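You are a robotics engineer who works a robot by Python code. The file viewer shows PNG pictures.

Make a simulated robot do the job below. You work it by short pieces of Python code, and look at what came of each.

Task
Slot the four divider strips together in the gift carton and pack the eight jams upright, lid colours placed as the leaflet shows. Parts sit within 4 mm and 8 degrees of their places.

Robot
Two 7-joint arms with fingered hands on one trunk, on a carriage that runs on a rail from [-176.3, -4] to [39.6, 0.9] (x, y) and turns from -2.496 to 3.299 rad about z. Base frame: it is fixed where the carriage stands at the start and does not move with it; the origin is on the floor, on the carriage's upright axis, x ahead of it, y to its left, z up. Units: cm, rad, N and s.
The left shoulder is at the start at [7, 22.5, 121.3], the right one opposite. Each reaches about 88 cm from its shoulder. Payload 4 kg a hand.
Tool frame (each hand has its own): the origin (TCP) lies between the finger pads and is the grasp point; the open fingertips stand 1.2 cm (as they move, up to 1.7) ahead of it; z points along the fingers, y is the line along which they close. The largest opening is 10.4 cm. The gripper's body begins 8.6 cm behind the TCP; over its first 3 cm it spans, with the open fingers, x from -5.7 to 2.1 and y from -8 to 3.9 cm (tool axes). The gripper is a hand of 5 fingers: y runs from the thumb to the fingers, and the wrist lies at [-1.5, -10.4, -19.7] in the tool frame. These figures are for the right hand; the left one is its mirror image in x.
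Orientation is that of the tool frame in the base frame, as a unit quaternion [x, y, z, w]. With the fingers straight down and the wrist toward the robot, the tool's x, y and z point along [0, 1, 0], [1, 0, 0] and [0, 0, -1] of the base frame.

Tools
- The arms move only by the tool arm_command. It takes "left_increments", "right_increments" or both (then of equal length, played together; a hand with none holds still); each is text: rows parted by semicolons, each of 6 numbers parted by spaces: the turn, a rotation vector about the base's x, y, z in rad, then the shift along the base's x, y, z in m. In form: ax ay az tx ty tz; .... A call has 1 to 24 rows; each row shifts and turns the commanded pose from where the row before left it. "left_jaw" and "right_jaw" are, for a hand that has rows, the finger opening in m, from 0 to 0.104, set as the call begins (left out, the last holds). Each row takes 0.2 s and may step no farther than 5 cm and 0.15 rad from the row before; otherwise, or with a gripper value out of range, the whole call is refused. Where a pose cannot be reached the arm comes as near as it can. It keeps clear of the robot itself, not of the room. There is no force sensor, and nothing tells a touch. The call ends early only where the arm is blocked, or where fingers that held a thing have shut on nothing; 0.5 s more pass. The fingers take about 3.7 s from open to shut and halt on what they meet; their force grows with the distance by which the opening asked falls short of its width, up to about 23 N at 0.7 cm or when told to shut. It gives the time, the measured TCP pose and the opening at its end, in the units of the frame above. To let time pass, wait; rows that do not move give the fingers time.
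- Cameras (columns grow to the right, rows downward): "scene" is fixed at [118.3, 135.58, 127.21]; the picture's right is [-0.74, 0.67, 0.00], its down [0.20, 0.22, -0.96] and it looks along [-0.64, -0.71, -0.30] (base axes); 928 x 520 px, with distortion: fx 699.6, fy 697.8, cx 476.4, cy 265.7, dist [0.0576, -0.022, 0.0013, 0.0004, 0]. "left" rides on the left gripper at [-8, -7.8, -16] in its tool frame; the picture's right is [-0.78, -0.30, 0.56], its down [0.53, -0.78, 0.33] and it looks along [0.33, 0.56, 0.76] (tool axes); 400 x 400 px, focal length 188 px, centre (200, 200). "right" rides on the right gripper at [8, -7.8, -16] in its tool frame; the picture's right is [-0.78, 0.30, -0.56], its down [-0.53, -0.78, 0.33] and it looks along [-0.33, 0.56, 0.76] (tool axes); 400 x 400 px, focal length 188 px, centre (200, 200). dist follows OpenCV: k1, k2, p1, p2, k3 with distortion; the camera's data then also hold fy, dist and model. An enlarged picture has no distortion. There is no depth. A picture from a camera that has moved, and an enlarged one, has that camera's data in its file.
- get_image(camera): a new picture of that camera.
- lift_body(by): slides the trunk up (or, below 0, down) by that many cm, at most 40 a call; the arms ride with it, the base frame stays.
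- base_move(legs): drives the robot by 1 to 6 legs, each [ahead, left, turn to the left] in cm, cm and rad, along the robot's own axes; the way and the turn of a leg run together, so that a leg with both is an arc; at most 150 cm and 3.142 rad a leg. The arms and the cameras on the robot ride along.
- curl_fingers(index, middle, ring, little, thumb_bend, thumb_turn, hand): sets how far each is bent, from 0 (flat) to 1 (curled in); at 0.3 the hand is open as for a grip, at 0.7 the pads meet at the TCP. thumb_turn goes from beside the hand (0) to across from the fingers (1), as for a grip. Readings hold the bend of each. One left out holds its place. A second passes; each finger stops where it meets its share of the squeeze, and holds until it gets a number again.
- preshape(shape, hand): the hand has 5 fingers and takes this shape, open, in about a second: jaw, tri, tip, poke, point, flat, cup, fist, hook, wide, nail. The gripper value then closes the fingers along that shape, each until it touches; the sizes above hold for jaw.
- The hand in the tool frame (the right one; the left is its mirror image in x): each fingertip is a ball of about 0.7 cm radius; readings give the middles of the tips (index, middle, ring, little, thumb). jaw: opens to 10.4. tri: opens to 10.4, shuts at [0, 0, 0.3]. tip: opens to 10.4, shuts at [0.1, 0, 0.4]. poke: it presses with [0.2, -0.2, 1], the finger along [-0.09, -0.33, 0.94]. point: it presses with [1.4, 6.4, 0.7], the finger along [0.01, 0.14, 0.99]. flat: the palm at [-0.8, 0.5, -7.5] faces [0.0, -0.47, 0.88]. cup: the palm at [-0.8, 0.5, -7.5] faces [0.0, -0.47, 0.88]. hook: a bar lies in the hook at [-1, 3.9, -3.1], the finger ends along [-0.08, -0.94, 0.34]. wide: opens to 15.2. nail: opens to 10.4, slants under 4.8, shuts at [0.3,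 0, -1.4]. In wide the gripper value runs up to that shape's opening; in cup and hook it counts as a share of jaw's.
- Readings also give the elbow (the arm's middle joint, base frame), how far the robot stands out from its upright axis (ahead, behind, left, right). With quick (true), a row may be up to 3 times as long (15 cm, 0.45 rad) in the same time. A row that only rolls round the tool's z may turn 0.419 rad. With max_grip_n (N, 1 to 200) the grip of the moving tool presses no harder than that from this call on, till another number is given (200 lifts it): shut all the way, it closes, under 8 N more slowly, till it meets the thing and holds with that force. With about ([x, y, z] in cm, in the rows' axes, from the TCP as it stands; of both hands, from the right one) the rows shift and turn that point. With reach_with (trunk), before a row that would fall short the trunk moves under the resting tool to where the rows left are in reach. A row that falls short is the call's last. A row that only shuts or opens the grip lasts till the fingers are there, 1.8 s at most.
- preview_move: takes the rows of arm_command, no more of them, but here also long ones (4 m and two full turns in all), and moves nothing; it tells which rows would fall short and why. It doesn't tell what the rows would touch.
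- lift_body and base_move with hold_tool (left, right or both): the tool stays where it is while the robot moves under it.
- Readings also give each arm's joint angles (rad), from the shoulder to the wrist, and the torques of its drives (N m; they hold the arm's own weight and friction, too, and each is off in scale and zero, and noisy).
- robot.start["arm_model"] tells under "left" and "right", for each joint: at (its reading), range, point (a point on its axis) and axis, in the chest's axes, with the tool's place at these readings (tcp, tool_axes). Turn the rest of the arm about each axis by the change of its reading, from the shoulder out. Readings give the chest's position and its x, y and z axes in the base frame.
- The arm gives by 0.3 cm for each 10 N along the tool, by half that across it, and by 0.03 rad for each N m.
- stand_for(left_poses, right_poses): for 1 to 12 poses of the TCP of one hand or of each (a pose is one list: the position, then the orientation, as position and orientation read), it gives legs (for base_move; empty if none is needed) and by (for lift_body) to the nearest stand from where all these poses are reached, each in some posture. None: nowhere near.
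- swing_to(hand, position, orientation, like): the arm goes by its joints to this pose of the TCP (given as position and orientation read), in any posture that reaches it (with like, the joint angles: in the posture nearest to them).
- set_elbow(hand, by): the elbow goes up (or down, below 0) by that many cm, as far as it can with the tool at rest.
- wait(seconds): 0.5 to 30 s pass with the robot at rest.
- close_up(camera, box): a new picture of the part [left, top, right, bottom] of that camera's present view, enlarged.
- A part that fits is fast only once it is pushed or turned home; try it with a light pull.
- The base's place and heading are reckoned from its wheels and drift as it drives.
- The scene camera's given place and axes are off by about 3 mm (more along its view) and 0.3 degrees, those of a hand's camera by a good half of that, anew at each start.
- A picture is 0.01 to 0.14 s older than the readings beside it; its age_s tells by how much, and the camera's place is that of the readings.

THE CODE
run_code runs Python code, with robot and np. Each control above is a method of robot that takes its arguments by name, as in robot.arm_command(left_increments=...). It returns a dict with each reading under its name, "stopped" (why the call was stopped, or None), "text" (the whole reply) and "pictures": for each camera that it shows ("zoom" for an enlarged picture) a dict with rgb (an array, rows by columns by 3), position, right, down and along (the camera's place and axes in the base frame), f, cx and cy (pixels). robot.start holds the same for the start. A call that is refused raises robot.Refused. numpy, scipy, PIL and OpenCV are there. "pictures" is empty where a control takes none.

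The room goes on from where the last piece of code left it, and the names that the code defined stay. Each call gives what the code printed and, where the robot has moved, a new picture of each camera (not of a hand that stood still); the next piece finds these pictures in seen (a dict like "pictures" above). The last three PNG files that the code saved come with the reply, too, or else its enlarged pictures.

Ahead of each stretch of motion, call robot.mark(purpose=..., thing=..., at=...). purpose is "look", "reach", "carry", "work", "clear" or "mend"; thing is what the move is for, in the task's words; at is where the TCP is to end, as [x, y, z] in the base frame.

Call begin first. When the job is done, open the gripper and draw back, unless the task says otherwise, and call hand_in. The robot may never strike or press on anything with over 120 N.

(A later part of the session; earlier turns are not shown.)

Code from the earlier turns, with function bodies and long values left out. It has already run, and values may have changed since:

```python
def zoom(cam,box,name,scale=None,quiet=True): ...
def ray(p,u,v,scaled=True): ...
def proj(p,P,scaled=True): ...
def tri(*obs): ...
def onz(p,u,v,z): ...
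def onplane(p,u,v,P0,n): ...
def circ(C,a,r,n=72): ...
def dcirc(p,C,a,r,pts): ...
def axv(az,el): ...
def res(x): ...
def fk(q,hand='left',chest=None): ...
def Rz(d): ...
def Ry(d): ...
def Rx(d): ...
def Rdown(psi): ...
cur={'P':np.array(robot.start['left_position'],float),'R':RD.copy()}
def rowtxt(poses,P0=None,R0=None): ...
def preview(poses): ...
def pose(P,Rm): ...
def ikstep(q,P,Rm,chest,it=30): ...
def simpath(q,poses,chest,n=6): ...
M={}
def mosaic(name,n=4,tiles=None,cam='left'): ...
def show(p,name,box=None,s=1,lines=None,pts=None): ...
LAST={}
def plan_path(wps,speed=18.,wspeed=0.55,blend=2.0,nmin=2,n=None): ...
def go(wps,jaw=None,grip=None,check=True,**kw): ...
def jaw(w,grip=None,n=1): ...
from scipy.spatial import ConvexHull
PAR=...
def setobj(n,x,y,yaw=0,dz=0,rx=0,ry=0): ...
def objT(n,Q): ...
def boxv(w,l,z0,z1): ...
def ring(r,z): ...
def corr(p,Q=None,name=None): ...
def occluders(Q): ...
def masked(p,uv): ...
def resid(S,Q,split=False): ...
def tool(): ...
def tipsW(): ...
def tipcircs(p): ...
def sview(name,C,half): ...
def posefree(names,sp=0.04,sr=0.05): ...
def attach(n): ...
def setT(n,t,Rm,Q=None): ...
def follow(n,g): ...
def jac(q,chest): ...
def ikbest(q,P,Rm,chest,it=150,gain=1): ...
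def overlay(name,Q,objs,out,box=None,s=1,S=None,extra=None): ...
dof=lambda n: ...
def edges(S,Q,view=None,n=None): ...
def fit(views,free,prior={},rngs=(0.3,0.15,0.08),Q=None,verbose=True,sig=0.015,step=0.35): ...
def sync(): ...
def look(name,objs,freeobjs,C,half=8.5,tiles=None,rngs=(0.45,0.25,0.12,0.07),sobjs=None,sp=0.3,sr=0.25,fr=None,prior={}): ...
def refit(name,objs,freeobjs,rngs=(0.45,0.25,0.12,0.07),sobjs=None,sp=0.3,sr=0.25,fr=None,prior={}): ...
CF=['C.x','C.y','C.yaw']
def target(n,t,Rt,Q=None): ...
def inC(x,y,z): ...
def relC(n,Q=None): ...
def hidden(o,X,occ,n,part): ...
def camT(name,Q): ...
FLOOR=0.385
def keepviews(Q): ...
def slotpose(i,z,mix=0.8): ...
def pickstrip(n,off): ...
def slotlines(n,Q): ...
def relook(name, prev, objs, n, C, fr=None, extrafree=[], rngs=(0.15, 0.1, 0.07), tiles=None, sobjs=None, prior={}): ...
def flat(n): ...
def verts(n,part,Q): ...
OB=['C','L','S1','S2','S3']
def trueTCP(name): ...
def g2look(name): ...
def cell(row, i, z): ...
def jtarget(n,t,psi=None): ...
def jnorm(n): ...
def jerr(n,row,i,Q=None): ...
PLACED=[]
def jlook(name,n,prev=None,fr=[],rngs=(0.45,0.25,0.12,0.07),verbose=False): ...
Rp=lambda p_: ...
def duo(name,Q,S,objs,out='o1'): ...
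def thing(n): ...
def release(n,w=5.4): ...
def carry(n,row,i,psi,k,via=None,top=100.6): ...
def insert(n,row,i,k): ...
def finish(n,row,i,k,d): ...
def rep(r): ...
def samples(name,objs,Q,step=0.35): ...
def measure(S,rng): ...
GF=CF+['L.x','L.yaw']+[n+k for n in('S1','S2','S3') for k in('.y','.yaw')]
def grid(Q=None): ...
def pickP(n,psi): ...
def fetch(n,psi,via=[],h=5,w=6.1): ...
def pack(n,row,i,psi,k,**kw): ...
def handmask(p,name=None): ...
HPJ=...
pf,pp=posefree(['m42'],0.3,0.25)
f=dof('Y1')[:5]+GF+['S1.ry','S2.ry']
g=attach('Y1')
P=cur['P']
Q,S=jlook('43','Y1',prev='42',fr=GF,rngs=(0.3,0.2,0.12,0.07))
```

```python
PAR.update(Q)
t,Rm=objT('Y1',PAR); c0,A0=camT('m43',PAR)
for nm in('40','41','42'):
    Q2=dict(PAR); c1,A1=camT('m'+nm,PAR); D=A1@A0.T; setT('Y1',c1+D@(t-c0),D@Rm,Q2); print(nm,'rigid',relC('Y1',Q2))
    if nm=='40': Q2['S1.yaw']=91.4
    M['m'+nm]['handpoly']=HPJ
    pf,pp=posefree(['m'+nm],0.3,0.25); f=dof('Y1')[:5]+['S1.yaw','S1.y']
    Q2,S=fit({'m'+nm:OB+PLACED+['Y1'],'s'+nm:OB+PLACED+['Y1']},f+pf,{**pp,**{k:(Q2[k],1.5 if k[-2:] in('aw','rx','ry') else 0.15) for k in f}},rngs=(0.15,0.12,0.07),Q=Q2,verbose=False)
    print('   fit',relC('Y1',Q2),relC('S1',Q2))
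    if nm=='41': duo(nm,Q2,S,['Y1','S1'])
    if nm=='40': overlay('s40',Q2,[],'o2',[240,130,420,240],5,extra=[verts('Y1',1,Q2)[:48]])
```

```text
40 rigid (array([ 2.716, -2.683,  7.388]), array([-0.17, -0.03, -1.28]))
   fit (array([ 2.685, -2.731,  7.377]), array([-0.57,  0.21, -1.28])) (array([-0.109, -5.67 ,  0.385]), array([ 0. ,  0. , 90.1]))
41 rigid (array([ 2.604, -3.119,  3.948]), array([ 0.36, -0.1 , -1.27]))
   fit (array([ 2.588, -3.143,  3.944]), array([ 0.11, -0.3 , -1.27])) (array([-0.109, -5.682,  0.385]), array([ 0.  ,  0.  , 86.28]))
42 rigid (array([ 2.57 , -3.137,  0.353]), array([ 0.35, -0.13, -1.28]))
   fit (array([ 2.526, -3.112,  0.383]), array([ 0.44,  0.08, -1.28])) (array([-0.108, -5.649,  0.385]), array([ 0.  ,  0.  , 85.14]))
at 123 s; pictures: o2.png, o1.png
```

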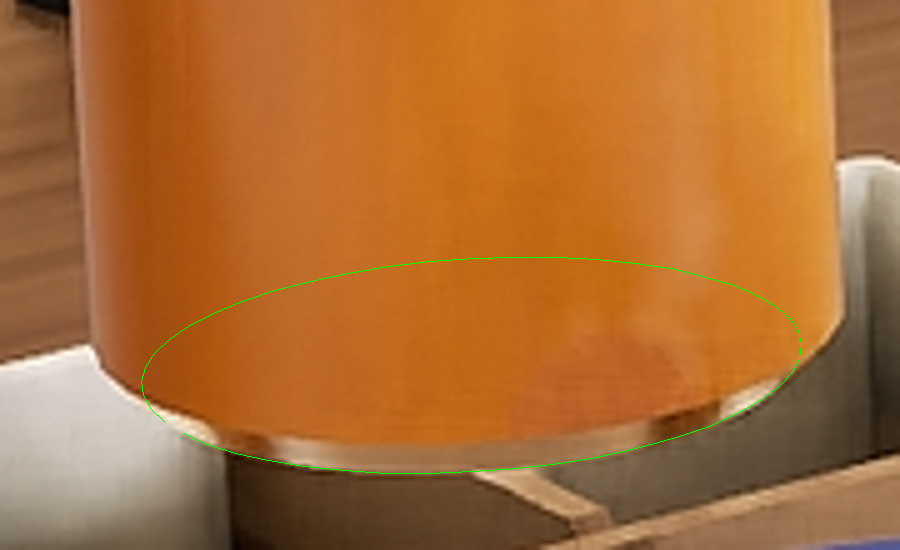

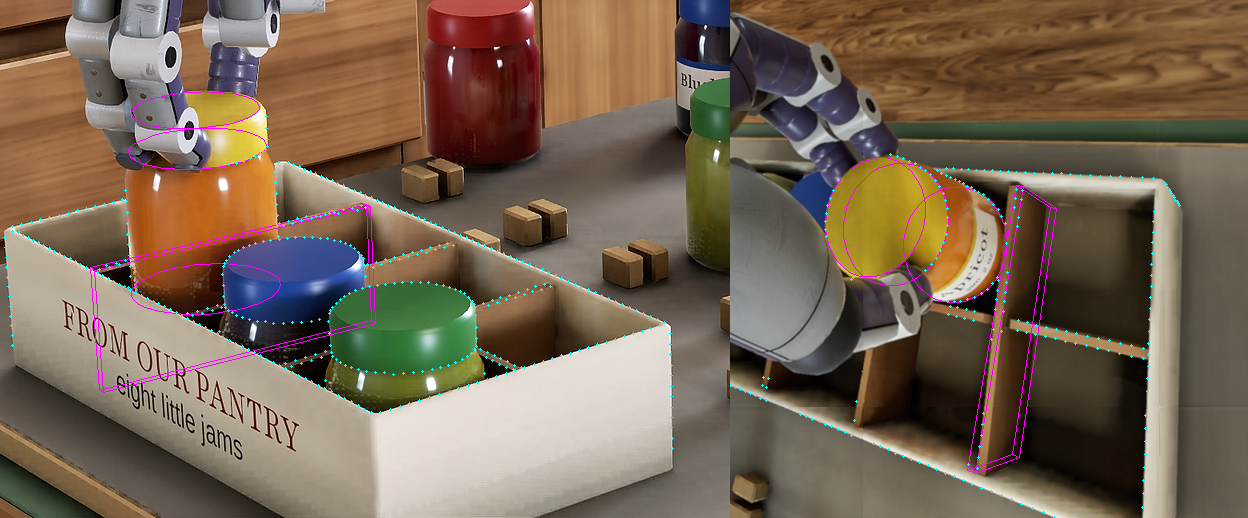

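```python
JS={}
def jlook(name,n,prev=None,fr=[],rngs=(0.45,0.25,0.12,0.07),verbose=False):
    m=mosaic('m'+name,tiles=[(i,j) for i in (1,2,3) for j in (1,2,3)]); m['handpoly']=HPJ
    p=sview('s'+name,[67,51,92.3],8.8); handmask(p)
    pf,pp=posefree(['m'+name],0.2,0.2); f=dof(n)[:5]
    if prev is not None:
        for i in range(6): PAR['m%s#%d'%(name,i)]=PAR['m%s#%d'%(prev,i)]*0.5
    keepviews(fit({'m'+name:['C']+PLACED},pf,pp,rngs=(0.4,0.2,0.1),verbose=False)[0])
    if prev is not None:
        t,Rm=JS[prev]; c0,A0=camT('m'+prev,PAR); c1,A1=camT('m'+name,PAR); D=A1@A0.T; setT(n,c1+D@(t-c0),D@Rm); jnorm(n)
    pr={k:(PAR[k],0.4 if i<3 else (3 if prev is None else 1)) for i,k in enumerate(f)}
    pr.update({k:(PAR[k],(2 if k[0]=='S' else 0.5) if 'yaw' in k else 0.1) for k in fr})
    ob=OB+PLACED+[n]
    Q,S=fit({'m'+name:ob,'s'+name:ob},f+pf+fr,{**pp,**pr},rngs=rngs,verbose=verbose)
    print(' | '.join('%s/%s.%d n%d %.3f'%(s['view'],s['n'],s['part'],len(r),np.percentile(np.abs(r),75)) for s,r in zip(S,resid(S,Q,True)) if s['n'] in(n,'C') or np.percentile(np.abs(r),75)>0.03 and s['part']==0))
    JS[name]=objT(n,Q)
    return Q,S
def lower(n,row,i,xy,z,k,gain=1,zc=None,speed=3,out='o1'):
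    t,_=objT(n,PAR); T=inC(xy[0],xy[1],z); T[:2]=t[:2]+gain*(T[:2]-t[:2])
    w=[jtarget(n,T)]
    if zc: w=[jtarget(n,T+[0,0,zc-z])]+w
    go(w,speed=speed,wspeed=0.2,blend=0.15)
    Q,S=jlook(str(k+1),n,prev=str(k),fr=GF,rngs=(0.25,0.15,0.12,0.07)); d,e=jerr(n,row,i,Q); duo(str(k+1),Q,S,[n],out)
    PAR.update(Q); print('  in carton',relC(n)[0]); grid(); return d,e
release('Y1')
fetch('R1',30)
Q=carry('R1',1,0,35,50);grid(Q);print(relC('R1',Q))
d,e=jerr('R1',1,0,Q); assert np.abs(d[:2]).max()<0.4 and abs(d[2]-7.3)<0.4 and np.abs(e).max()<3
PAR.update(Q)
d,e=lower('R1',1,0,(2.68,-8.3),5.25,50)
```

```text
t 124.3 None P [69.89, 47.95, 93.02] dP [-0.14 -0.06  0.2 ] w 5.42 elbow [28.79, 45.14, 113.94] q [ 0.25  0.74 -0.25  1.46  0.3  -1.1   0.83]
t 128.6 None P [47.07, 31.14, 92.63] dP [-0.03  0.15  0.15] w 6.04 elbow [11.0, 45.11, 114.53] q [-0.45  0.73 -0.26  2.27 -0.11 -1.31  1.22]
t 130.4 None P [47.06, 31.16, 92.61] dP [-0.04  0.17  0.13] w 3.57 elbow [10.95, 44.79, 114.23] q [-0.45  0.73 -0.26  2.27 -0.11 -1.31  1.22]
t 134.1 None P [69.88, 42.78, 99.93] dP [-0.08  0.24  0.15] w 3.35 elbow [29.63, 44.7, 114.05] q [ 0.3   0.72 -0.24  1.68  0.28 -1.36  0.87]
m50/C.0 n83 0.007 | m50/C.1 n29 0.013 | m50/B2.0 n4 0.064 | m50/R1.0 n30 0.018 | m50/R1.1 n12 0.038 | m50/R1.1 n21 0.008 | s50/C.0 n117 0.008 | s50/C.1 n93 0.008 | s50/R1.0 n10 0.012 | s50/R1.1 n22 0.030 | s50/R1.1 n25 0.055
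  >> R1 off cell [-0.11   0.019  7.334] tilt [ 0.05 -0.52]
  C [67.08, 50.86, 1.27] L [-0.14 -0.13] -0.0 S1 [-0.09 -5.63] 85.7 S2 [-0.1  -0.17] 89.6 S3 [-0.1  5.4] 91.5 G2 [2.53 8.24] B2 [2.72 2.52] Y1 [ 2.68 -3.  ]
(array([ 2.581, -8.408,  7.334]), array([ 0.52,  0.05, -1.27]))
  >> R1 off cell [-0.11   0.019  7.334] tilt [ 0.05 -0.52]
t 135.6 None P [70.09, 42.78, 97.7] dP [0.04 0.07 0.  ] w 3.35 elbow [29.41, 44.68, 113.45] q [ 0.28  0.7  -0.25  1.64  0.27 -1.31  0.87]
m51/C.0 n79 0.008 | m51/C.1 n29 0.024 | m51/R1.0 n30 0.024 | m51/R1.1 n12 0.037 | m51/R1.1 n21 0.006 | s51/C.0 n101 0.008 | s51/C.1 n93 0.008 | s51/R1.0 n25 0.017 | s51/R1.1 n20 0.047 | s51/R1.1 n14 0.010
  >> R1 off cell [-0.016 -0.098  5.155] tilt [0.02 0.2 ]
  in carton [ 2.66  -8.523  5.155]
  C [67.08, 50.86, 1.27] L [-0.14 -0.13] -0.0 S1 [-0.09 -5.61] 85.5 S2 [-0.1  -0.19] 89.9 S3 [-0.1   5.39] 91.6 G2 [2.52 8.24] B2 [2.72 2.51] Y1 [ 2.68 -3.  ]
at 136 s; pictures: scene, left, o1.png
```

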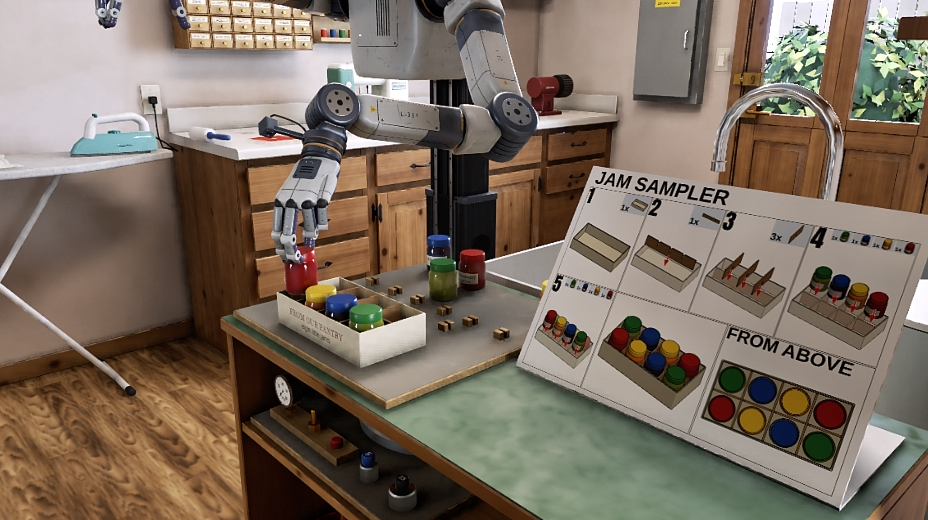

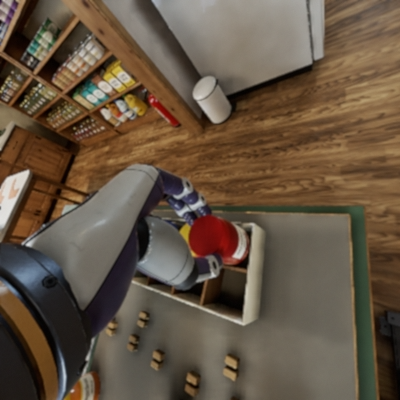

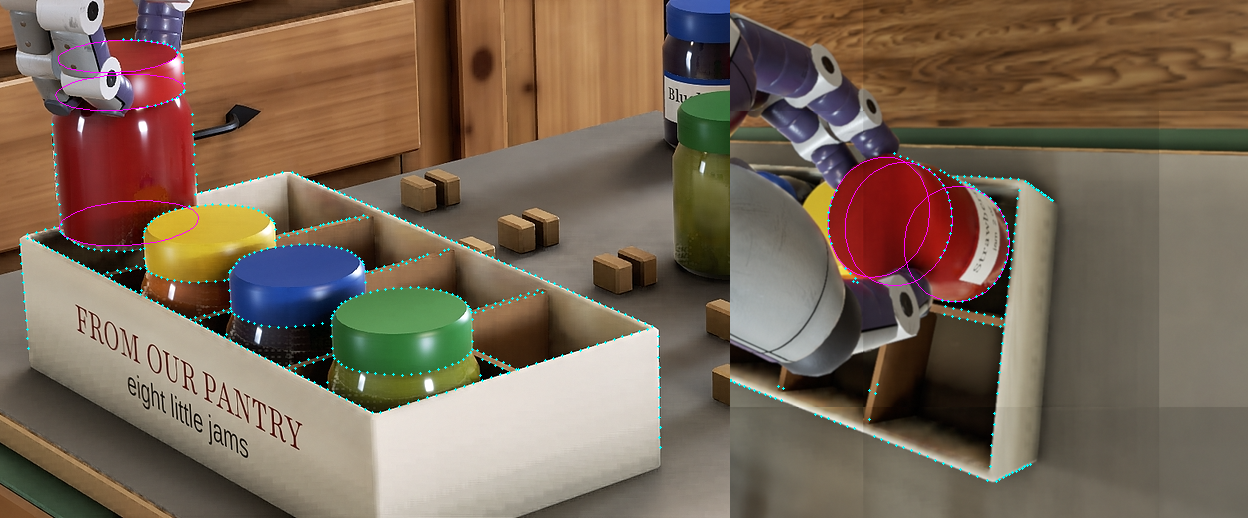

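```python
d,e=lower('R1',1,0,(2.7,-8.32),4.2,51,zc=4.95,speed=1.5)
```

```text
t 137.2 None P [70.29, 42.85, 97.02] dP [ 0.2  -0.04  0.28] w 3.31 elbow [29.08, 44.06, 113.44] q [ 0.28  0.7  -0.25  1.62  0.26 -1.28  0.87]
m52/C.0 n76 0.009 | m52/C.1 n29 0.021 | m52/R1.0 n35 0.027 | m52/R1.1 n12 0.040 | m52/R1.1 n20 0.007 | s52/C.0 n100 0.003 | s52/C.1 n93 0.008 | s52/R1.0 n26 0.009 | s52/R1.1 n18 0.036
  >> R1 off cell [0.178 0.066 4.289] tilt [-0.16  0.18]
  in carton [ 2.859 -8.358  4.289]
  C [67.08, 50.86, 1.26] L [-0.13 -0.12] -0.1 S1 [-0.09 -5.6 ] 86.8 S2 [-0.09 -0.11] 90.0 S3 [-0.1   5.41] 91.7 G2 [2.52 8.24] B2 [2.72 2.52] Y1 [ 2.68 -2.99]
at 137 s; pictures: scene, left, o1.png
```

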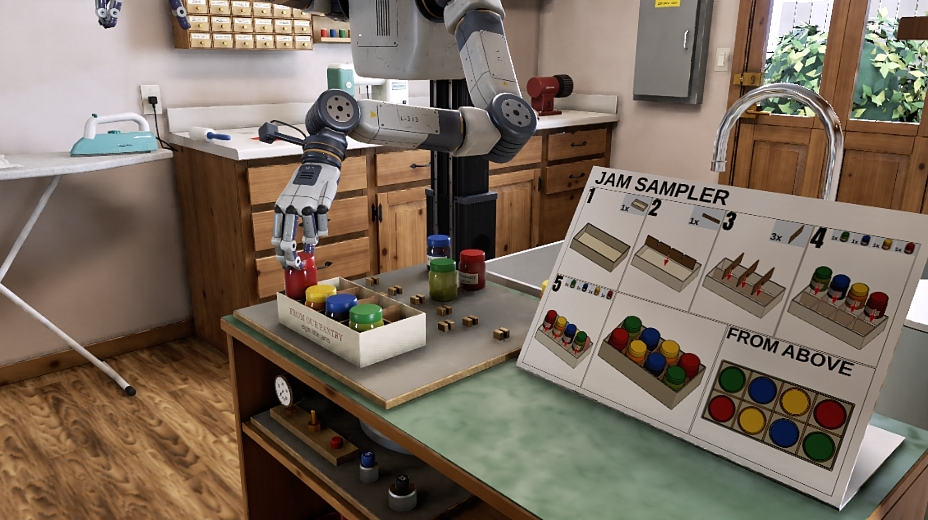

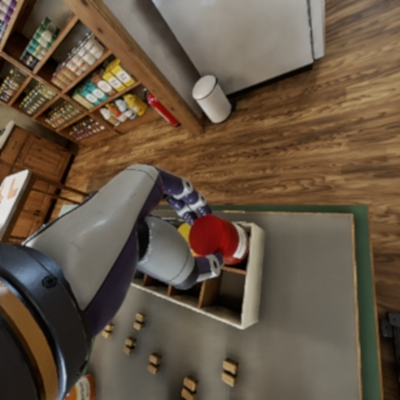

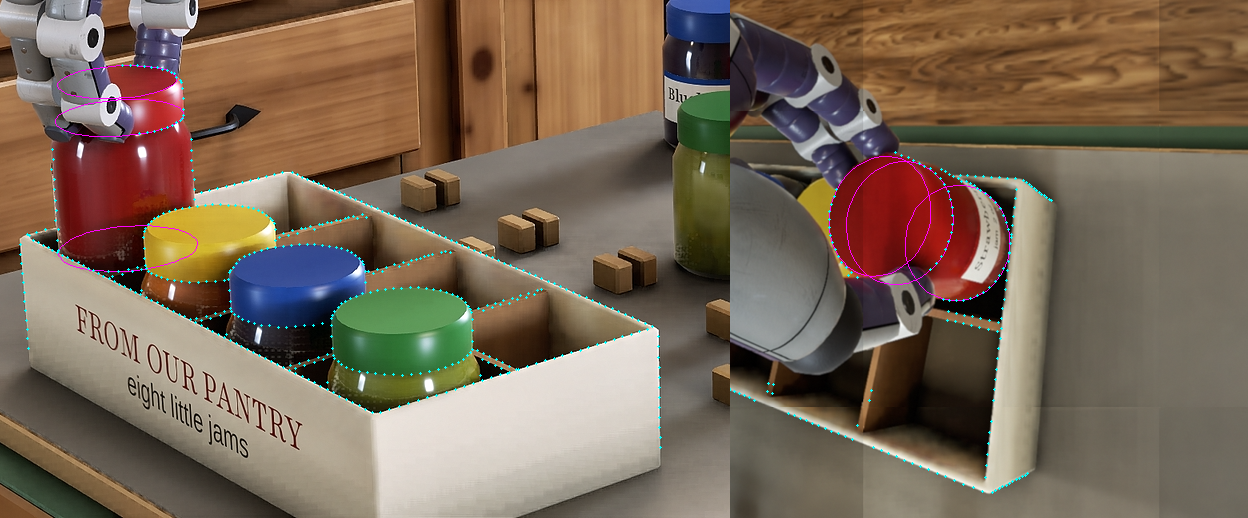

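```python
d,e=lower('R1',1,0,(2.78,-8.1),FLOOR,52,zc=2.5,speed=4)
```

```text
t 138.9 None P [70.15, 43.1, 93.0] dP [ 0.13 -0.03  0.16] w 3.31 elbow [29.14, 43.42, 112.46] q [ 0.26  0.66 -0.27  1.53  0.22 -1.19  0.88]
m53/C.0 n70 0.008 | m53/C.1 n29 0.015 | m53/Y1.0 n1 0.034 | m53/R1.0 n35 0.013 | m53/R1.1 n11 0.023 | s53/C.0 n98 0.008 | s53/C.1 n93 0.008 | s53/S1.0 n27 0.074 | s53/S3.0 n23 0.032 | s53/R1.0 n15 0.010
  >> R1 off cell [0.096 0.243 0.417] tilt [0.28 0.25]
  in carton [ 2.777 -8.143  0.417]
  C [67.08, 50.86, 1.27] L [-0.14 -0.13] -0.1 S1 [-0.1  -5.65] 87.6 S2 [-0.09 -0.03] 90.0 S3 [-0.1  5.3] 93.1 G2 [2.52 8.24] B2 [2.71 2.51] Y1 [ 2.67 -3.  ]
at 139 s; pictures: scene, left, o1.png
```

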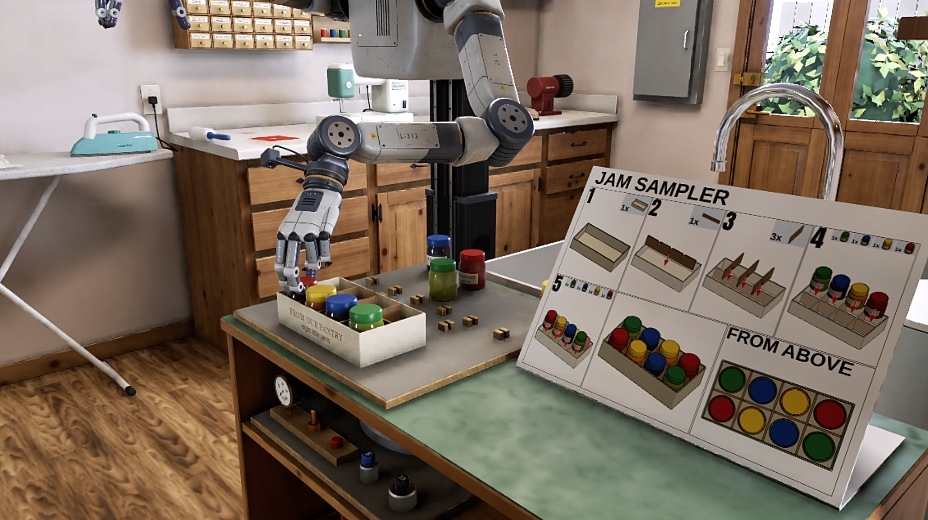

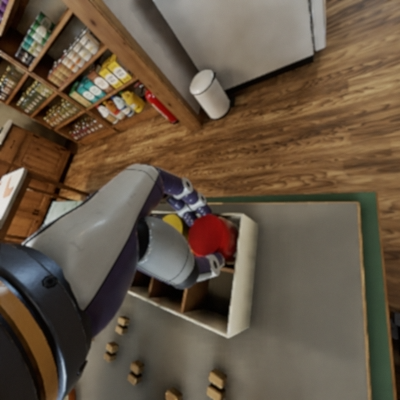

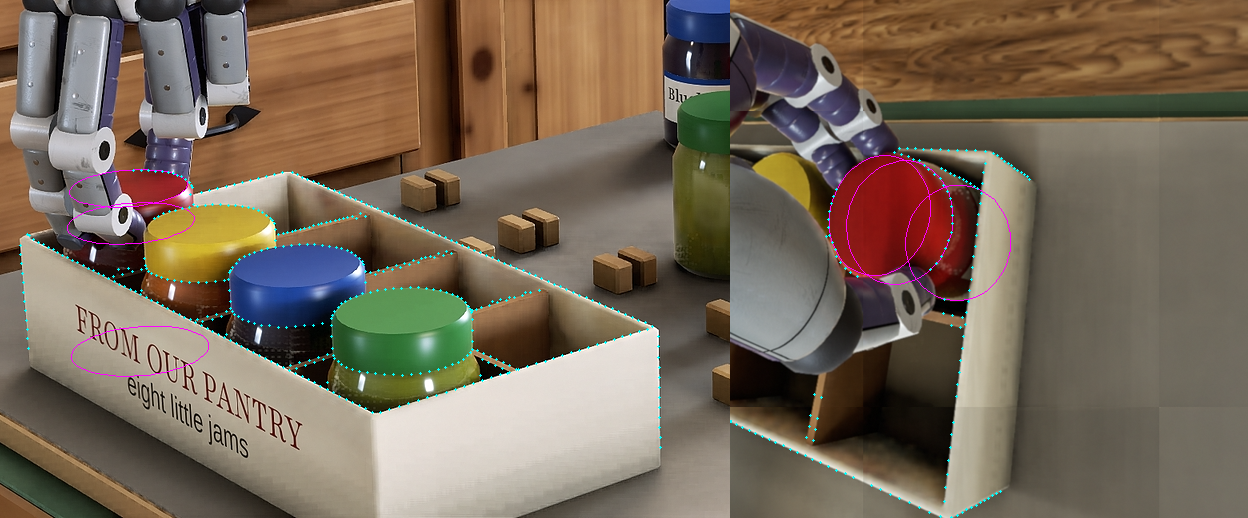

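```python
Pt,Rt=trueTCP('m53'); c53,A53=camT('m53',PAR)
def toolof(name):
    c,A=camT(name,PAR); D=A@A53.T; return c+D@(Pt-c53),D@Rt
P24,R24=toolof('m24');P42,R42=toolof('m42');P23,R23=toolof('m23')
for uv in [(811.3,798),(752,740)]: print('index closed',R24.T@(onplane(corr(M['m24'],PAR,'m24'),*uv,P24+R24@[-1.8,0,0],R24[:,0])-P24))
for uv in [(600+310/1.6,650+173/1.6)]: print('index open 3.9',R23.T@(onplane(corr(M['m23'],PAR,'m23'),*uv,P23+R23@[-1.8,0,0],R23[:,0])-P23))
for uv in [(326,239.3),(308.7,169),(230+284/3,150+201/3),(230+268/3,150+337/3),(230+290/3,150+385/3)]: print('middle',R42.T@(onplane(corr(M['s42'],PAR),*uv,P42+R42@[1.8,0,0],R42[:,0])-P42))
t,Rm=objT('R1',PAR);print('lid top in tool',Rt.T@(t+Rm[:,2]*PAR['jh']-Pt),LAST['left_fingertips'])
show(M['s53'],'o1',[150,90,400,290],3.5)
```

```text
index closed [-1.8    2.796 -1.152]
index closed [-1.8    3.695 -3.247]
index open 3.9 [-1.8    4.107 -1.252]
middle [ 1.8    3.928 -0.644]
middle [ 1.8    4.79  -3.237]
middle [ 1.8    3.919 -1.382]
middle [ 1.8   4.49 -0.07]
middle [1.8   4.058 0.613]
lid top in tool [-0.125 -0.131 -0.088] [[-0.91, 2.39, 0.46], [0.86, 2.41, 0.39], [2.47, -0.42, -6.62], [3.81, -0.65, -7.09], [-0.08, -2.69, 0.31]]
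at 139 s; pictures: o1.png
```

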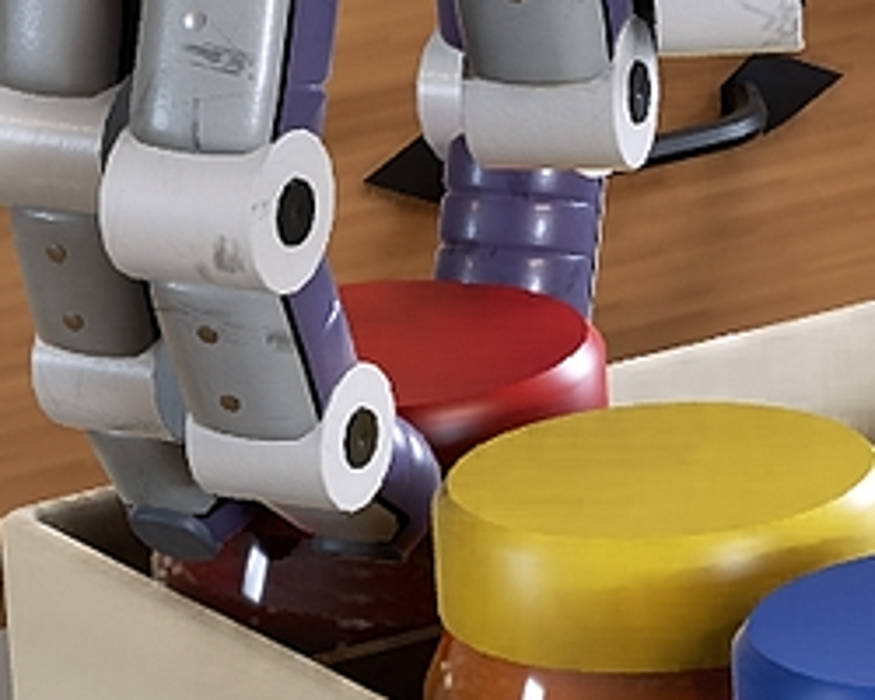

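```python
def setstrip(n,y,yaw): setT(n,inC(-0.13,y,FLOOR),objT('C',PAR)[1]@Rz(yaw))
setstrip('S1',-5.62,90.3);setstrip('S2',-0.18,89.8);setstrip('S3',5.39,91.5)
GF=CF+['L.x','L.yaw','S1.yaw','S2.yaw','S3.yaw']
def pack(n,row,i,psi,k,xy,xy2,**kw):
    Q=carry(n,row,i,psi,k,**kw); grid(Q); print('  in carton',relC(n,Q)[0])
    d,e=jerr(n,row,i,Q)
    assert np.abs(d[:2]).max()<0.45 and abs(d[2]-7.3)<0.4 and np.abs(e).max()<3
    PAR.update(Q)
    d,e=lower(n,row,i,xy,5.3,k,speed=4)
    assert np.abs(d[:2]).max()<0.32 and abs(d[2]-5.3)<0.3 and np.abs(e).max()<1.5
    d,e=lower(n,row,i,xy,4.15,k+1,gain=0.7,zc=4.95,speed=2)
    assert np.abs(d[:2]).max()<0.27 and abs(d[2]-4.15)<0.25 and np.abs(e).max()<1.5
    d,e=lower(n,row,i,xy2,FLOOR,k+2,gain=0.7,zc=2.5,speed=5)
    assert abs(d[2]-FLOOR)<0.25
release('R1')
fetch('G1',45)
pack('G1',-1,0,53,60,(-2.82,-8.28),(-2.76,-8.22))
```

```text
t 140.3 None P [70.11, 43.02, 92.92] dP [ 0.09 -0.11  0.08] w 5.44 elbow [29.14, 43.42, 112.46] q [ 0.26  0.66 -0.27  1.53  0.22 -1.19  0.88]
t 144.2 None P [46.82, 48.11, 92.49] dP [0.21 0.21 0.01] w 5.94 elbow [6.9, 46.21, 117.53] q [-0.65  0.75  0.23  2.08  0.15 -1.12  1.14]
t 146.0 None P [46.8, 48.12, 92.45] dP [ 0.19  0.22 -0.03] w 3.7 elbow [6.71, 46.2, 117.45] q [-0.65  0.75  0.23  2.08  0.15 -1.12  1.14]
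t 149.0 None P [64.58, 42.53, 99.98] dP [ 0.15 -0.02  0.2 ] w 3.45 elbow [27.17, 44.8, 113.49] q [ 0.2   0.72 -0.24  1.84  0.16 -1.6   1.21]
m60/C.0 n79 0.010 | m60/C.1 n28 0.009 | m60/S1.0 n8 0.059 | m60/B2.0 n16 0.079 | m60/G1.0 n29 0.010 | m60/G1.1 n12 0.031 | m60/G1.1 n21 0.012 | s60/C.0 n102 0.008 | s60/C.1 n93 0.008 | s60/S1.0 n28 0.074 | s60/S3.0 n26 0.043 | s60/G1.1 n22 0.041 | s60/G1.1 n26 0.014
  >> G1 off cell [ 0.072 -0.191  7.419] tilt [-0.78 -0.29]
  C [67.09, 50.86, 1.28] L [-0.13 -0.13] -0.1 S1 [-0.13 -5.62] 91.0 S2 [-0.13 -0.18] 91.4 S3 [-0.13  5.39] 91.7 G2 [2.52 8.24] B2 [2.72 2.51] Y1 [ 2.67 -3.02] R1 [ 2.73 -8.18]
  in carton [-2.755 -8.513  7.419]
  >> G1 off cell [ 0.072 -0.191  7.419] tilt [-0.78 -0.29]
t 150.3 None P [64.46, 42.59, 97.62] dP [ 0.02 -0.22 -0.04] w 3.45 elbow [26.79, 44.49, 113.0] q [ 0.18  0.71 -0.24  1.8   0.14 -1.55  1.21]
m61/C.0 n87 0.010 | m61/C.1 n29 0.008 | m61/S1.0 n6 0.060 | m61/S2.0 n1 0.045 | m61/G2.0 n3 0.069 | m61/B2.0 n9 0.054 | m61/G1.0 n29 0.013 | m61/G1.1 n12 0.011 | m61/G1.1 n21 0.011 | s61/C.0 n82 0.008 | s61/C.1 n93 0.008 | s61/S1.0 n27 0.070 | s61/S3.0 n26 0.044 | s61/G1.0 n17 0.021 | s61/G1.1 n22 0.051 | s61/G1.1 n16 0.009
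  >> G1 off cell [-0.142  0.098  5.236] tilt [-0.26 -0.07]
  in carton [-2.953 -8.231  5.236]
  C [67.08, 50.86, 1.27] L [-0.14 -0.12] -0.1 S1 [-0.13 -5.62] 91.3 S2 [-0.13 -0.18] 91.7 S3 [-0.13  5.4 ] 91.7 G2 [2.52 8.25] B2 [2.72 2.52] Y1 [ 2.67 -3.01] R1 [ 2.74 -8.18]
t 151.6 None P [64.57, 42.74, 96.72] dP [ 0.   -0.05  0.15] w 3.45 elbow [26.84, 44.46, 112.83] q [ 0.18  0.7  -0.25  1.77  0.14 -1.53  1.21]
m62/C.0 n89 0.009 | m62/C.1 n29 0.008 | m62/S1.0 n6 0.060 | m62/G2.0 n7 0.048 | m62/B2.0 n17 0.040 | m62/G1.0 n29 0.012 | m62/G1.1 n12 0.008 | m62/G1.1 n21 0.006 | s62/C.0 n82 0.008 | s62/C.1 n93 0.008 | s62/S1.0 n24 0.034 | s62/S3.0 n26 0.044 | s62/G1.0 n16 0.012 | s62/G1.1 n20 0.040 | s62/G1.1 n1 0.005
  >> G1 off cell [-0.02  0.11  4.2 ] tilt [0.06 0.2 ]
  in carton [-2.842 -8.231  4.2  ]
  C [67.09, 50.86, 1.26] L [-0.14 -0.12] -0.1 S1 [-0.13 -5.62] 91.3 S2 [-0.13 -0.18] 91.7 S3 [-0.13  5.4 ] 91.8 G2 [2.52 8.25] B2 [2.72 2.52] Y1 [ 2.67 -3.01] R1 [ 2.73 -8.18]
t 153.1 None P [64.67, 42.79, 92.76] dP [0.05 0.02 0.  ] w 3.45 elbow [26.2, 43.65, 112.35] q [ 0.16  0.68 -0.29  1.68  0.1  -1.43  1.24]
m63/C.0 n76 0.010 | m63/C.1 n26 0.007 | m63/Y1.0 n21 0.040 | m63/G1.0 n27 0.013 | m63/G1.1 n11 0.004 | s63/C.0 n84 0.008 | s63/C.1 n93 0.008 | s63/S1.0 n25 0.077 | s63/S3.0 n26 0.036 | s63/G1.0 n16 0.018 | s63/G1.1 n1 0.009
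  >> G1 off cell [0.027 0.123 0.381] tilt [0.04 0.14]
  in carton [-2.798 -8.217  0.381]
  C [67.09, 50.86, 1.27] L [-0.14 -0.12] -0.1 S1 [-0.13 -5.61] 91.0 S2 [-0.13 -0.17] 91.7 S3 [-0.13  5.4 ] 90.9 G2 [2.52 8.25] B2 [2.72 2.52] Y1 [ 2.66 -3.01] R1 [ 2.73 -8.18]
at 153 s; pictures: scene, left, o1.png
```

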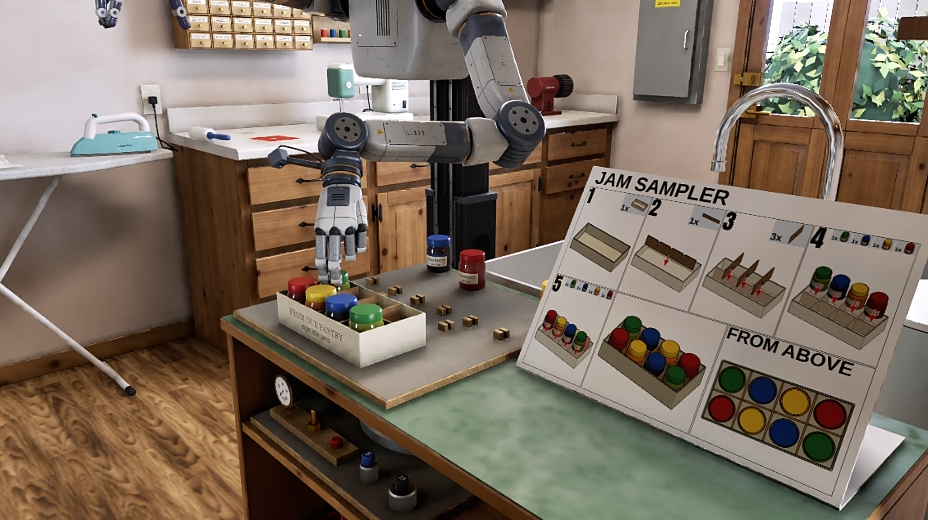

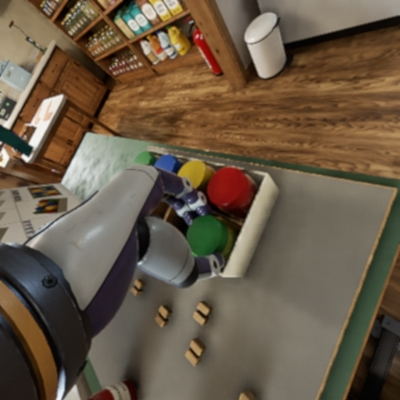

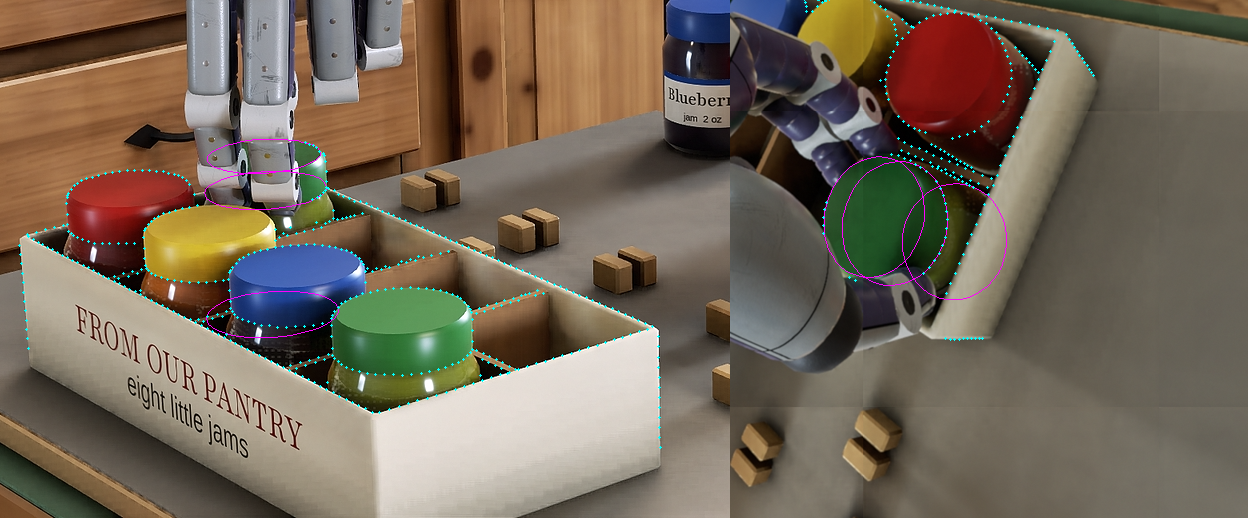

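```python
def fetch2(n,psi,via=[],h=5,dx=0):
    P,Rk=pickP(n,psi); P[0]+=dx
    robot.mark(purpose='reach',thing=thing(n),at=[float(v) for v in P])
    go([(cur['P']+[0,0,4.8],cur['R'])]+via+[(P+[0,0,h],Rk),(P+[0,0,2.3],Rk)],speed=14,wspeed=0.55,blend=1.5)
    assert np.abs(np.array(LAST['left_position'])-cur['P']).max()<0.4
    go([(P,Rk)],jaw=6.2,speed=4)
    assert np.abs(np.array(LAST['left_position'])-cur['P']).max()<0.35
    jaw(0,grip=15)
    assert 3.0<LAST['left_gripper_width']<4.4
P,Rk=pickP('B1',10)
via=[([47,36.5,97],Rdown(18))]; back=[(P+[0,0,2.5],Rk),([47,37.5,99],Rdown(20)),([55,42,100.6],Rdown(36))]
pv=preview([(cur['P']+[0,0,4.8],cur['R'])]+via+[(P+[0,0,3.2],Rk),(P,Rk)]+back)['text'];print(pv.split('\n')[0])
assert 'every row' in pv
release('G1',5.2)
fetch2('B1',10,via,h=3.2,dx=0.08)
Q=carry('B1',-1,1,53,70,via=back); PAR.update(Q); grid(); print(relC('B1'))
```

```text
every row is in reach
t 154.5 None P [64.55, 42.75, 92.77] dP [-0.07 -0.02  0.01] w 5.29 elbow [26.2, 43.65, 112.35] q [ 0.16  0.68 -0.29  1.68  0.1  -1.43  1.24]
t 158.0 None P [37.22, 35.23, 94.89] dP [-0.08  0.09  0.11] w 5.29 elbow [0.61, 48.14, 126.92] q [-1.15  0.83  0.22  2.42 -0.02 -0.77  1.  ]
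t 159.3 None P [37.17, 35.1, 92.6] dP [-0.13 -0.04  0.12] w 6.21 elbow [0.26, 47.17, 125.65] q [-1.09  0.8   0.15  2.35 -0.05 -0.74  0.99]
t 161.3 None P [37.13, 35.12, 92.56] dP [-0.17 -0.02  0.08] w 3.63 elbow [0.26, 47.17, 125.65] q [-1.09  0.8   0.15  2.35 -0.05 -0.74  0.99]
t 164.9 None P [64.49, 48.06, 100.0] dP [0.1  0.14 0.22] w 3.52 elbow [25.85, 47.86, 115.95] q [ 0.16  0.84 -0.18  1.78  0.27 -1.48  1.18]
m70/C.0 n97 0.008 | m70/C.1 n23 0.016 | m70/S1.0 n20 0.068 | m70/S2.0 n13 0.084 | m70/B1.0 n28 0.017 | m70/B1.1 n12 0.009 | m70/B1.1 n21 0.014 | s70/C.0 n82 0.009 | s70/C.1 n93 0.008 | s70/S2.0 n26 0.034 | s70/S3.0 n26 0.033 | s70/B1.0 n8 0.021 | s70/B1.1 n22 0.045 | s70/B1.1 n26 0.016
  >> B1 off cell [-0.072 -0.003  7.422] tilt [-0.69 -0.62]
  C [67.09, 50.86, 1.27] L [-0.13 -0.13] -0.1 S1 [-0.13 -5.62] 91.4 S2 [-0.13 -0.18] 91.3 S3 [-0.13  5.39] 91.1 G2 [2.53 8.24] B2 [2.71 2.48] Y1 [ 2.67 -3.02] R1 [ 2.73 -8.19] G1 [-2.75 -8.21]
(array([-2.891, -2.965,  7.422]), array([ 0.62, -0.69, -1.27]))
at 165 s; pictures: scene, left, o1.png
```

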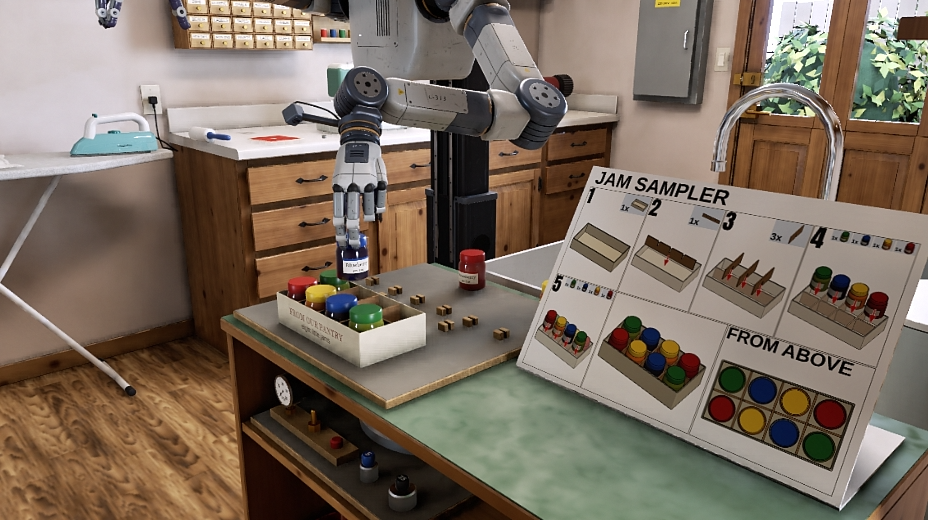

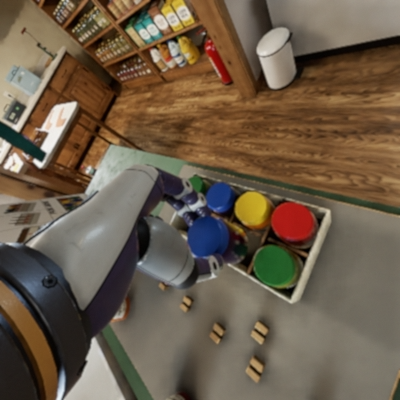

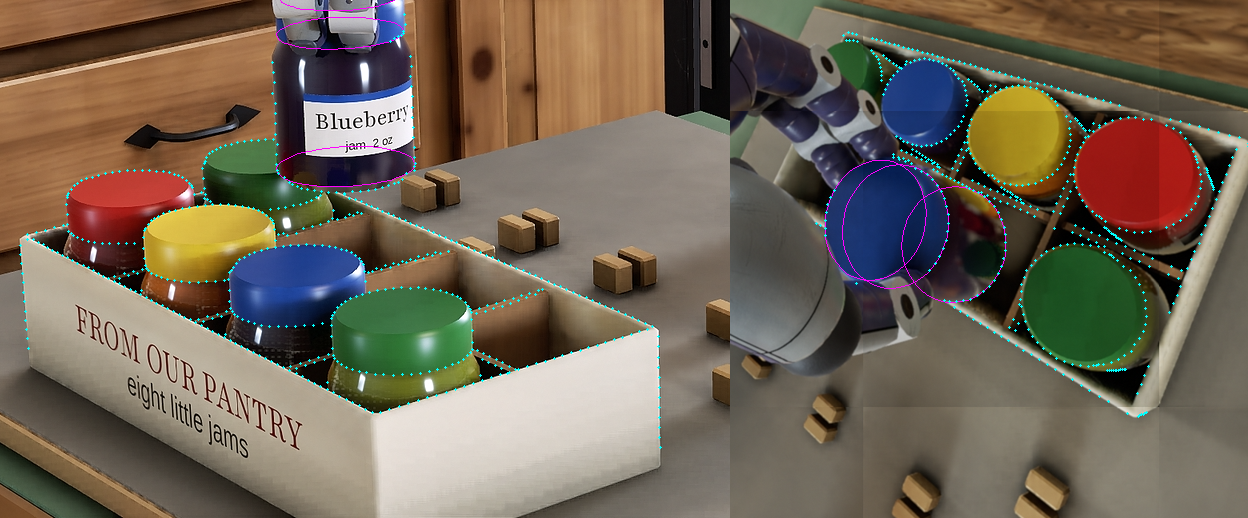

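```python
def gridfit(nm,n,dy=0):
    Q=dict(PAR)
    for s in('S1','S2','S3'): Q[s+'.y']+=dy
    f=[s+k for s in('S1','S2','S3') for k in('.y','.yaw')]
    Q,S=fit({'m'+nm:OB[2:],'s'+nm:OB[2:]},f,{k:(Q[k],2 if 'yaw' in k else 0.12) for k in f},rngs=(0.13,0.1,0.07),step=0.15,Q=Q); grid(Q); return Q,S
Q,S=gridfit('70','B1',0.12)
top=lambda Q:[verts(s,0,Q)[[4,5,6,7,4]] for s in OB[1:]]
overlay('m70',Q,[],'o2',[850,750,1200,1200],2.2,extra=top(Q));overlay('s70',Q,[],'o1',[380,190,720,400],3,extra=top(Q))
```

```text
S1.y 45.329(0.01); S1.yaw 90.550(0.10); S2.y 50.822(0.01); S2.yaw 90.638(0.17); S3.y 56.303(0.01); S3.yaw 92.528(0.20)
m70/S1.0 n75 0.010 | m70/S2.0 n28 0.031 | m70/S3.0 n3 0.061 | s70/S1.0 n67 0.027 | s70/S2.0 n64 0.026 | s70/S3.0 n63 0.017
  C [67.09, 50.86, 1.27] L [-0.13 -0.13] -0.1 S1 [-0.13 -5.53] 89.3 S2 [-0.13 -0.04] 89.4 S3 [-0.13  5.44] 91.3 G2 [2.53 8.24] B2 [2.71 2.48] Y1 [ 2.67 -3.02] R1 [ 2.73 -8.19] G1 [-2.75 -8.21]
at 165 s; pictures: o2.png, o1.png
```

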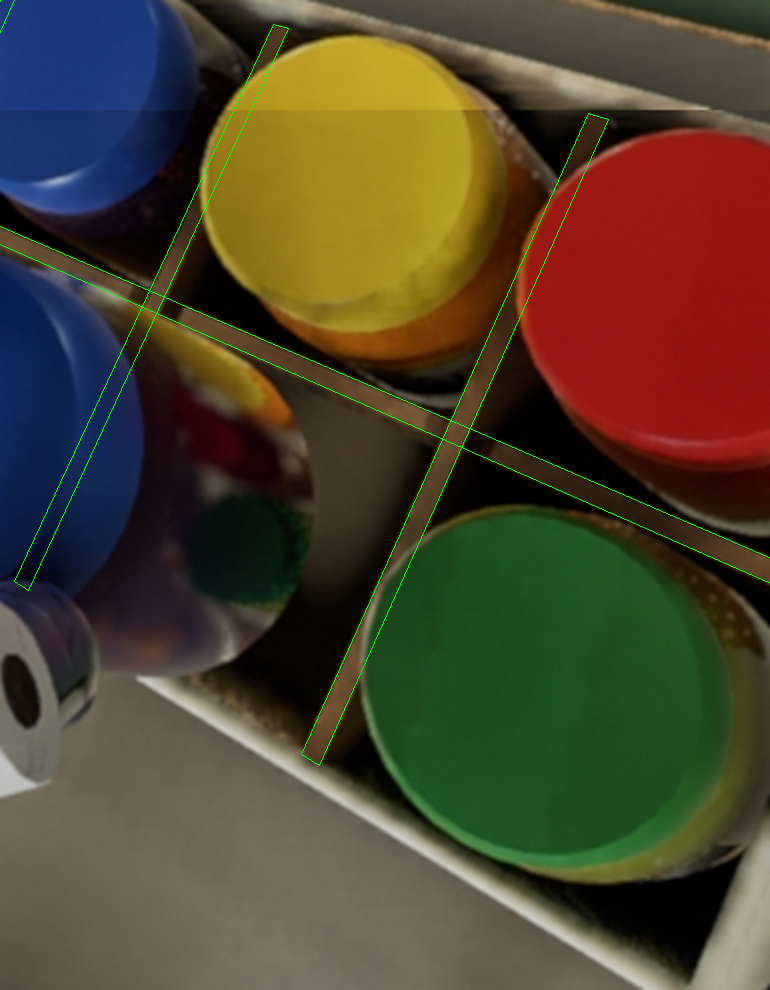

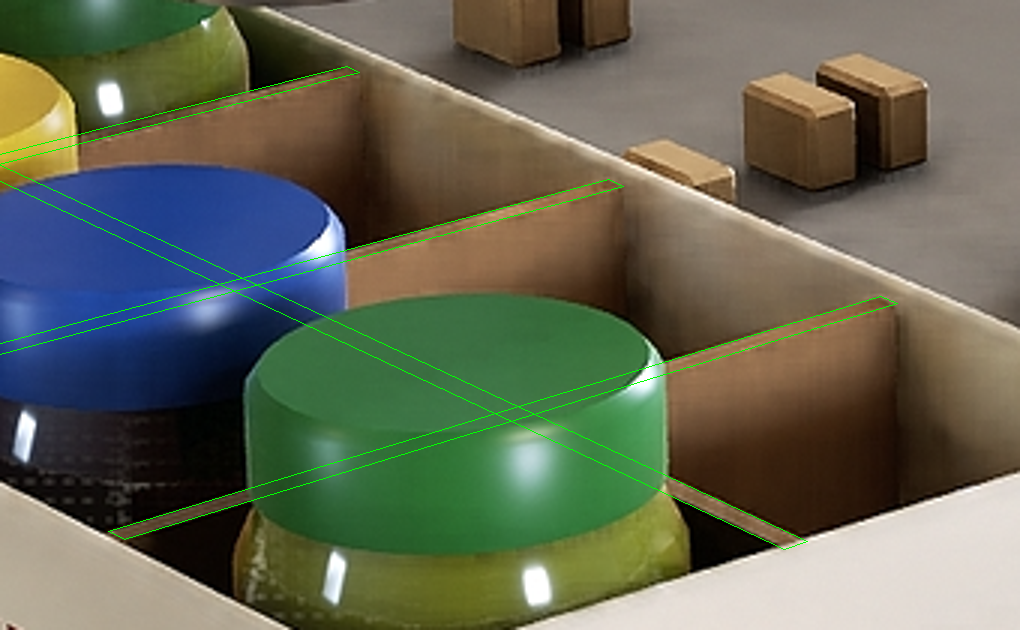

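```python
PAR.update(Q);PAR['L.y']+=0.08
def put(n,row,i,k,xy,xy2):
    d,e=lower(n,row,i,xy,5.3,k,speed=4)
    assert np.abs(d[:2]).max()<0.32 and abs(d[2]-5.3)<0.3 and np.abs(e).max()<1.5
    d,e=lower(n,row,i,xy,4.15,k+1,gain=0.7,zc=4.95,speed=2)
    assert np.abs(d[:2]).max()<0.27 and abs(d[2]-4.15)<0.25 and np.abs(e).max()<1.5
    d,e=lower(n,row,i,xy2,FLOOR,k+2,gain=0.7,zc=2.5,speed=5)
    assert abs(d[2]-FLOOR)<0.25
put('B1',-1,1,70,(-2.82,-2.75),(-2.79,-2.73))
```

```text
t 166.4 None P [64.43, 48.17, 97.63] dP [-0.1  -0.03 -0.02] w 3.52 elbow [25.99, 47.32, 115.5] q [ 0.16  0.82 -0.2   1.72  0.26 -1.44  1.18]
m71/C.0 n98 0.008 | m71/C.1 n24 0.013 | m71/S3.0 n1 0.059 | m71/G2.0 n10 0.056 | m71/B1.0 n28 0.015 | m71/B1.1 n12 0.014 | m71/B1.1 n20 0.013 | s71/C.0 n68 0.008 | s71/C.1 n93 0.008 | s71/B1.0 n12 0.038 | s71/B1.1 n22 0.049 | s71/B1.1 n15 0.013
  >> B1 off cell [-0.005 -0.095  5.059] tilt [-0.04  0.28]
  in carton [-2.825 -2.849  5.059]
  C [67.09, 50.86, 1.27] L [-0.14 -0.05] -0.1 S1 [-0.13 -5.53] 89.3 S2 [-0.13 -0.04] 89.5 S3 [-0.13  5.44] 91.4 G2 [2.53 8.24] B2 [2.7  2.48] Y1 [ 2.67 -3.01] R1 [ 2.73 -8.19] G1 [-2.75 -8.21]
t 167.6 None P [64.52, 48.27, 96.96] dP [-0.02  0.03  0.21] w 3.52 elbow [25.58, 46.97, 115.2] q [ 0.15  0.81 -0.21  1.7   0.24 -1.42  1.18]
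m72/C.0 n97 0.008 | m72/C.1 n26 0.016 | m72/G2.0 n13 0.060 | m72/B1.0 n28 0.013 | m72/B1.1 n12 0.015 | m72/B1.1 n19 0.015 | s72/C.0 n67 0.009 | s72/C.1 n93 0.008 | s72/B1.0 n15 0.038 | s72/B1.1 n21 0.036 | s72/B1.1 n3 0.013
  >> B1 off cell [-0.09   0.085  4.306] tilt [ 0.06 -0.47]
  in carton [-2.908 -2.673  4.306]
  C [67.09, 50.86, 1.27] L [-0.14 -0.05] -0.1 S1 [-0.13 -5.53] 89.3 S2 [-0.13 -0.04] 89.5 S3 [-0.13  5.44] 91.4 G2 [2.52 8.24] B2 [2.7  2.48] Y1 [ 2.67 -3.01] R1 [ 2.73 -8.19] G1 [-2.75 -8.21]
t 169.1 None P [64.54, 48.39, 92.93] dP [-0.08  0.14  0.1 ] w 3.52 elbow [25.47, 46.48, 114.13] q [ 0.14  0.78 -0.25  1.61  0.21 -1.32  1.21]
m73/C.0 n89 0.008 | m73/C.1 n22 0.012 | m73/B2.0 n22 0.032 | m73/B1.0 n26 0.016 | m73/B1.1 n11 0.007 | s73/C.0 n69 0.009 | s73/C.1 n93 0.008 | s73/B1.0 n13 0.028 | s73/B1.1 n1 0.017
  >> B1 off cell [0.026 0.089 0.375] tilt [-0.12  0.03]
  in carton [-2.792 -2.669  0.375]
  C [67.09, 50.86, 1.25] L [-0.14 -0.05] -0.0 S1 [-0.13 -5.53] 89.3 S2 [-0.13 -0.04] 89.5 S3 [-0.13  5.45] 91.4 G2 [2.52 8.24] B2 [2.7  2.49] Y1 [ 2.67 -3.01] R1 [ 2.74 -8.18] G1 [-2.75 -8.21]
at 169 s; pictures: scene, left, o1.png
```

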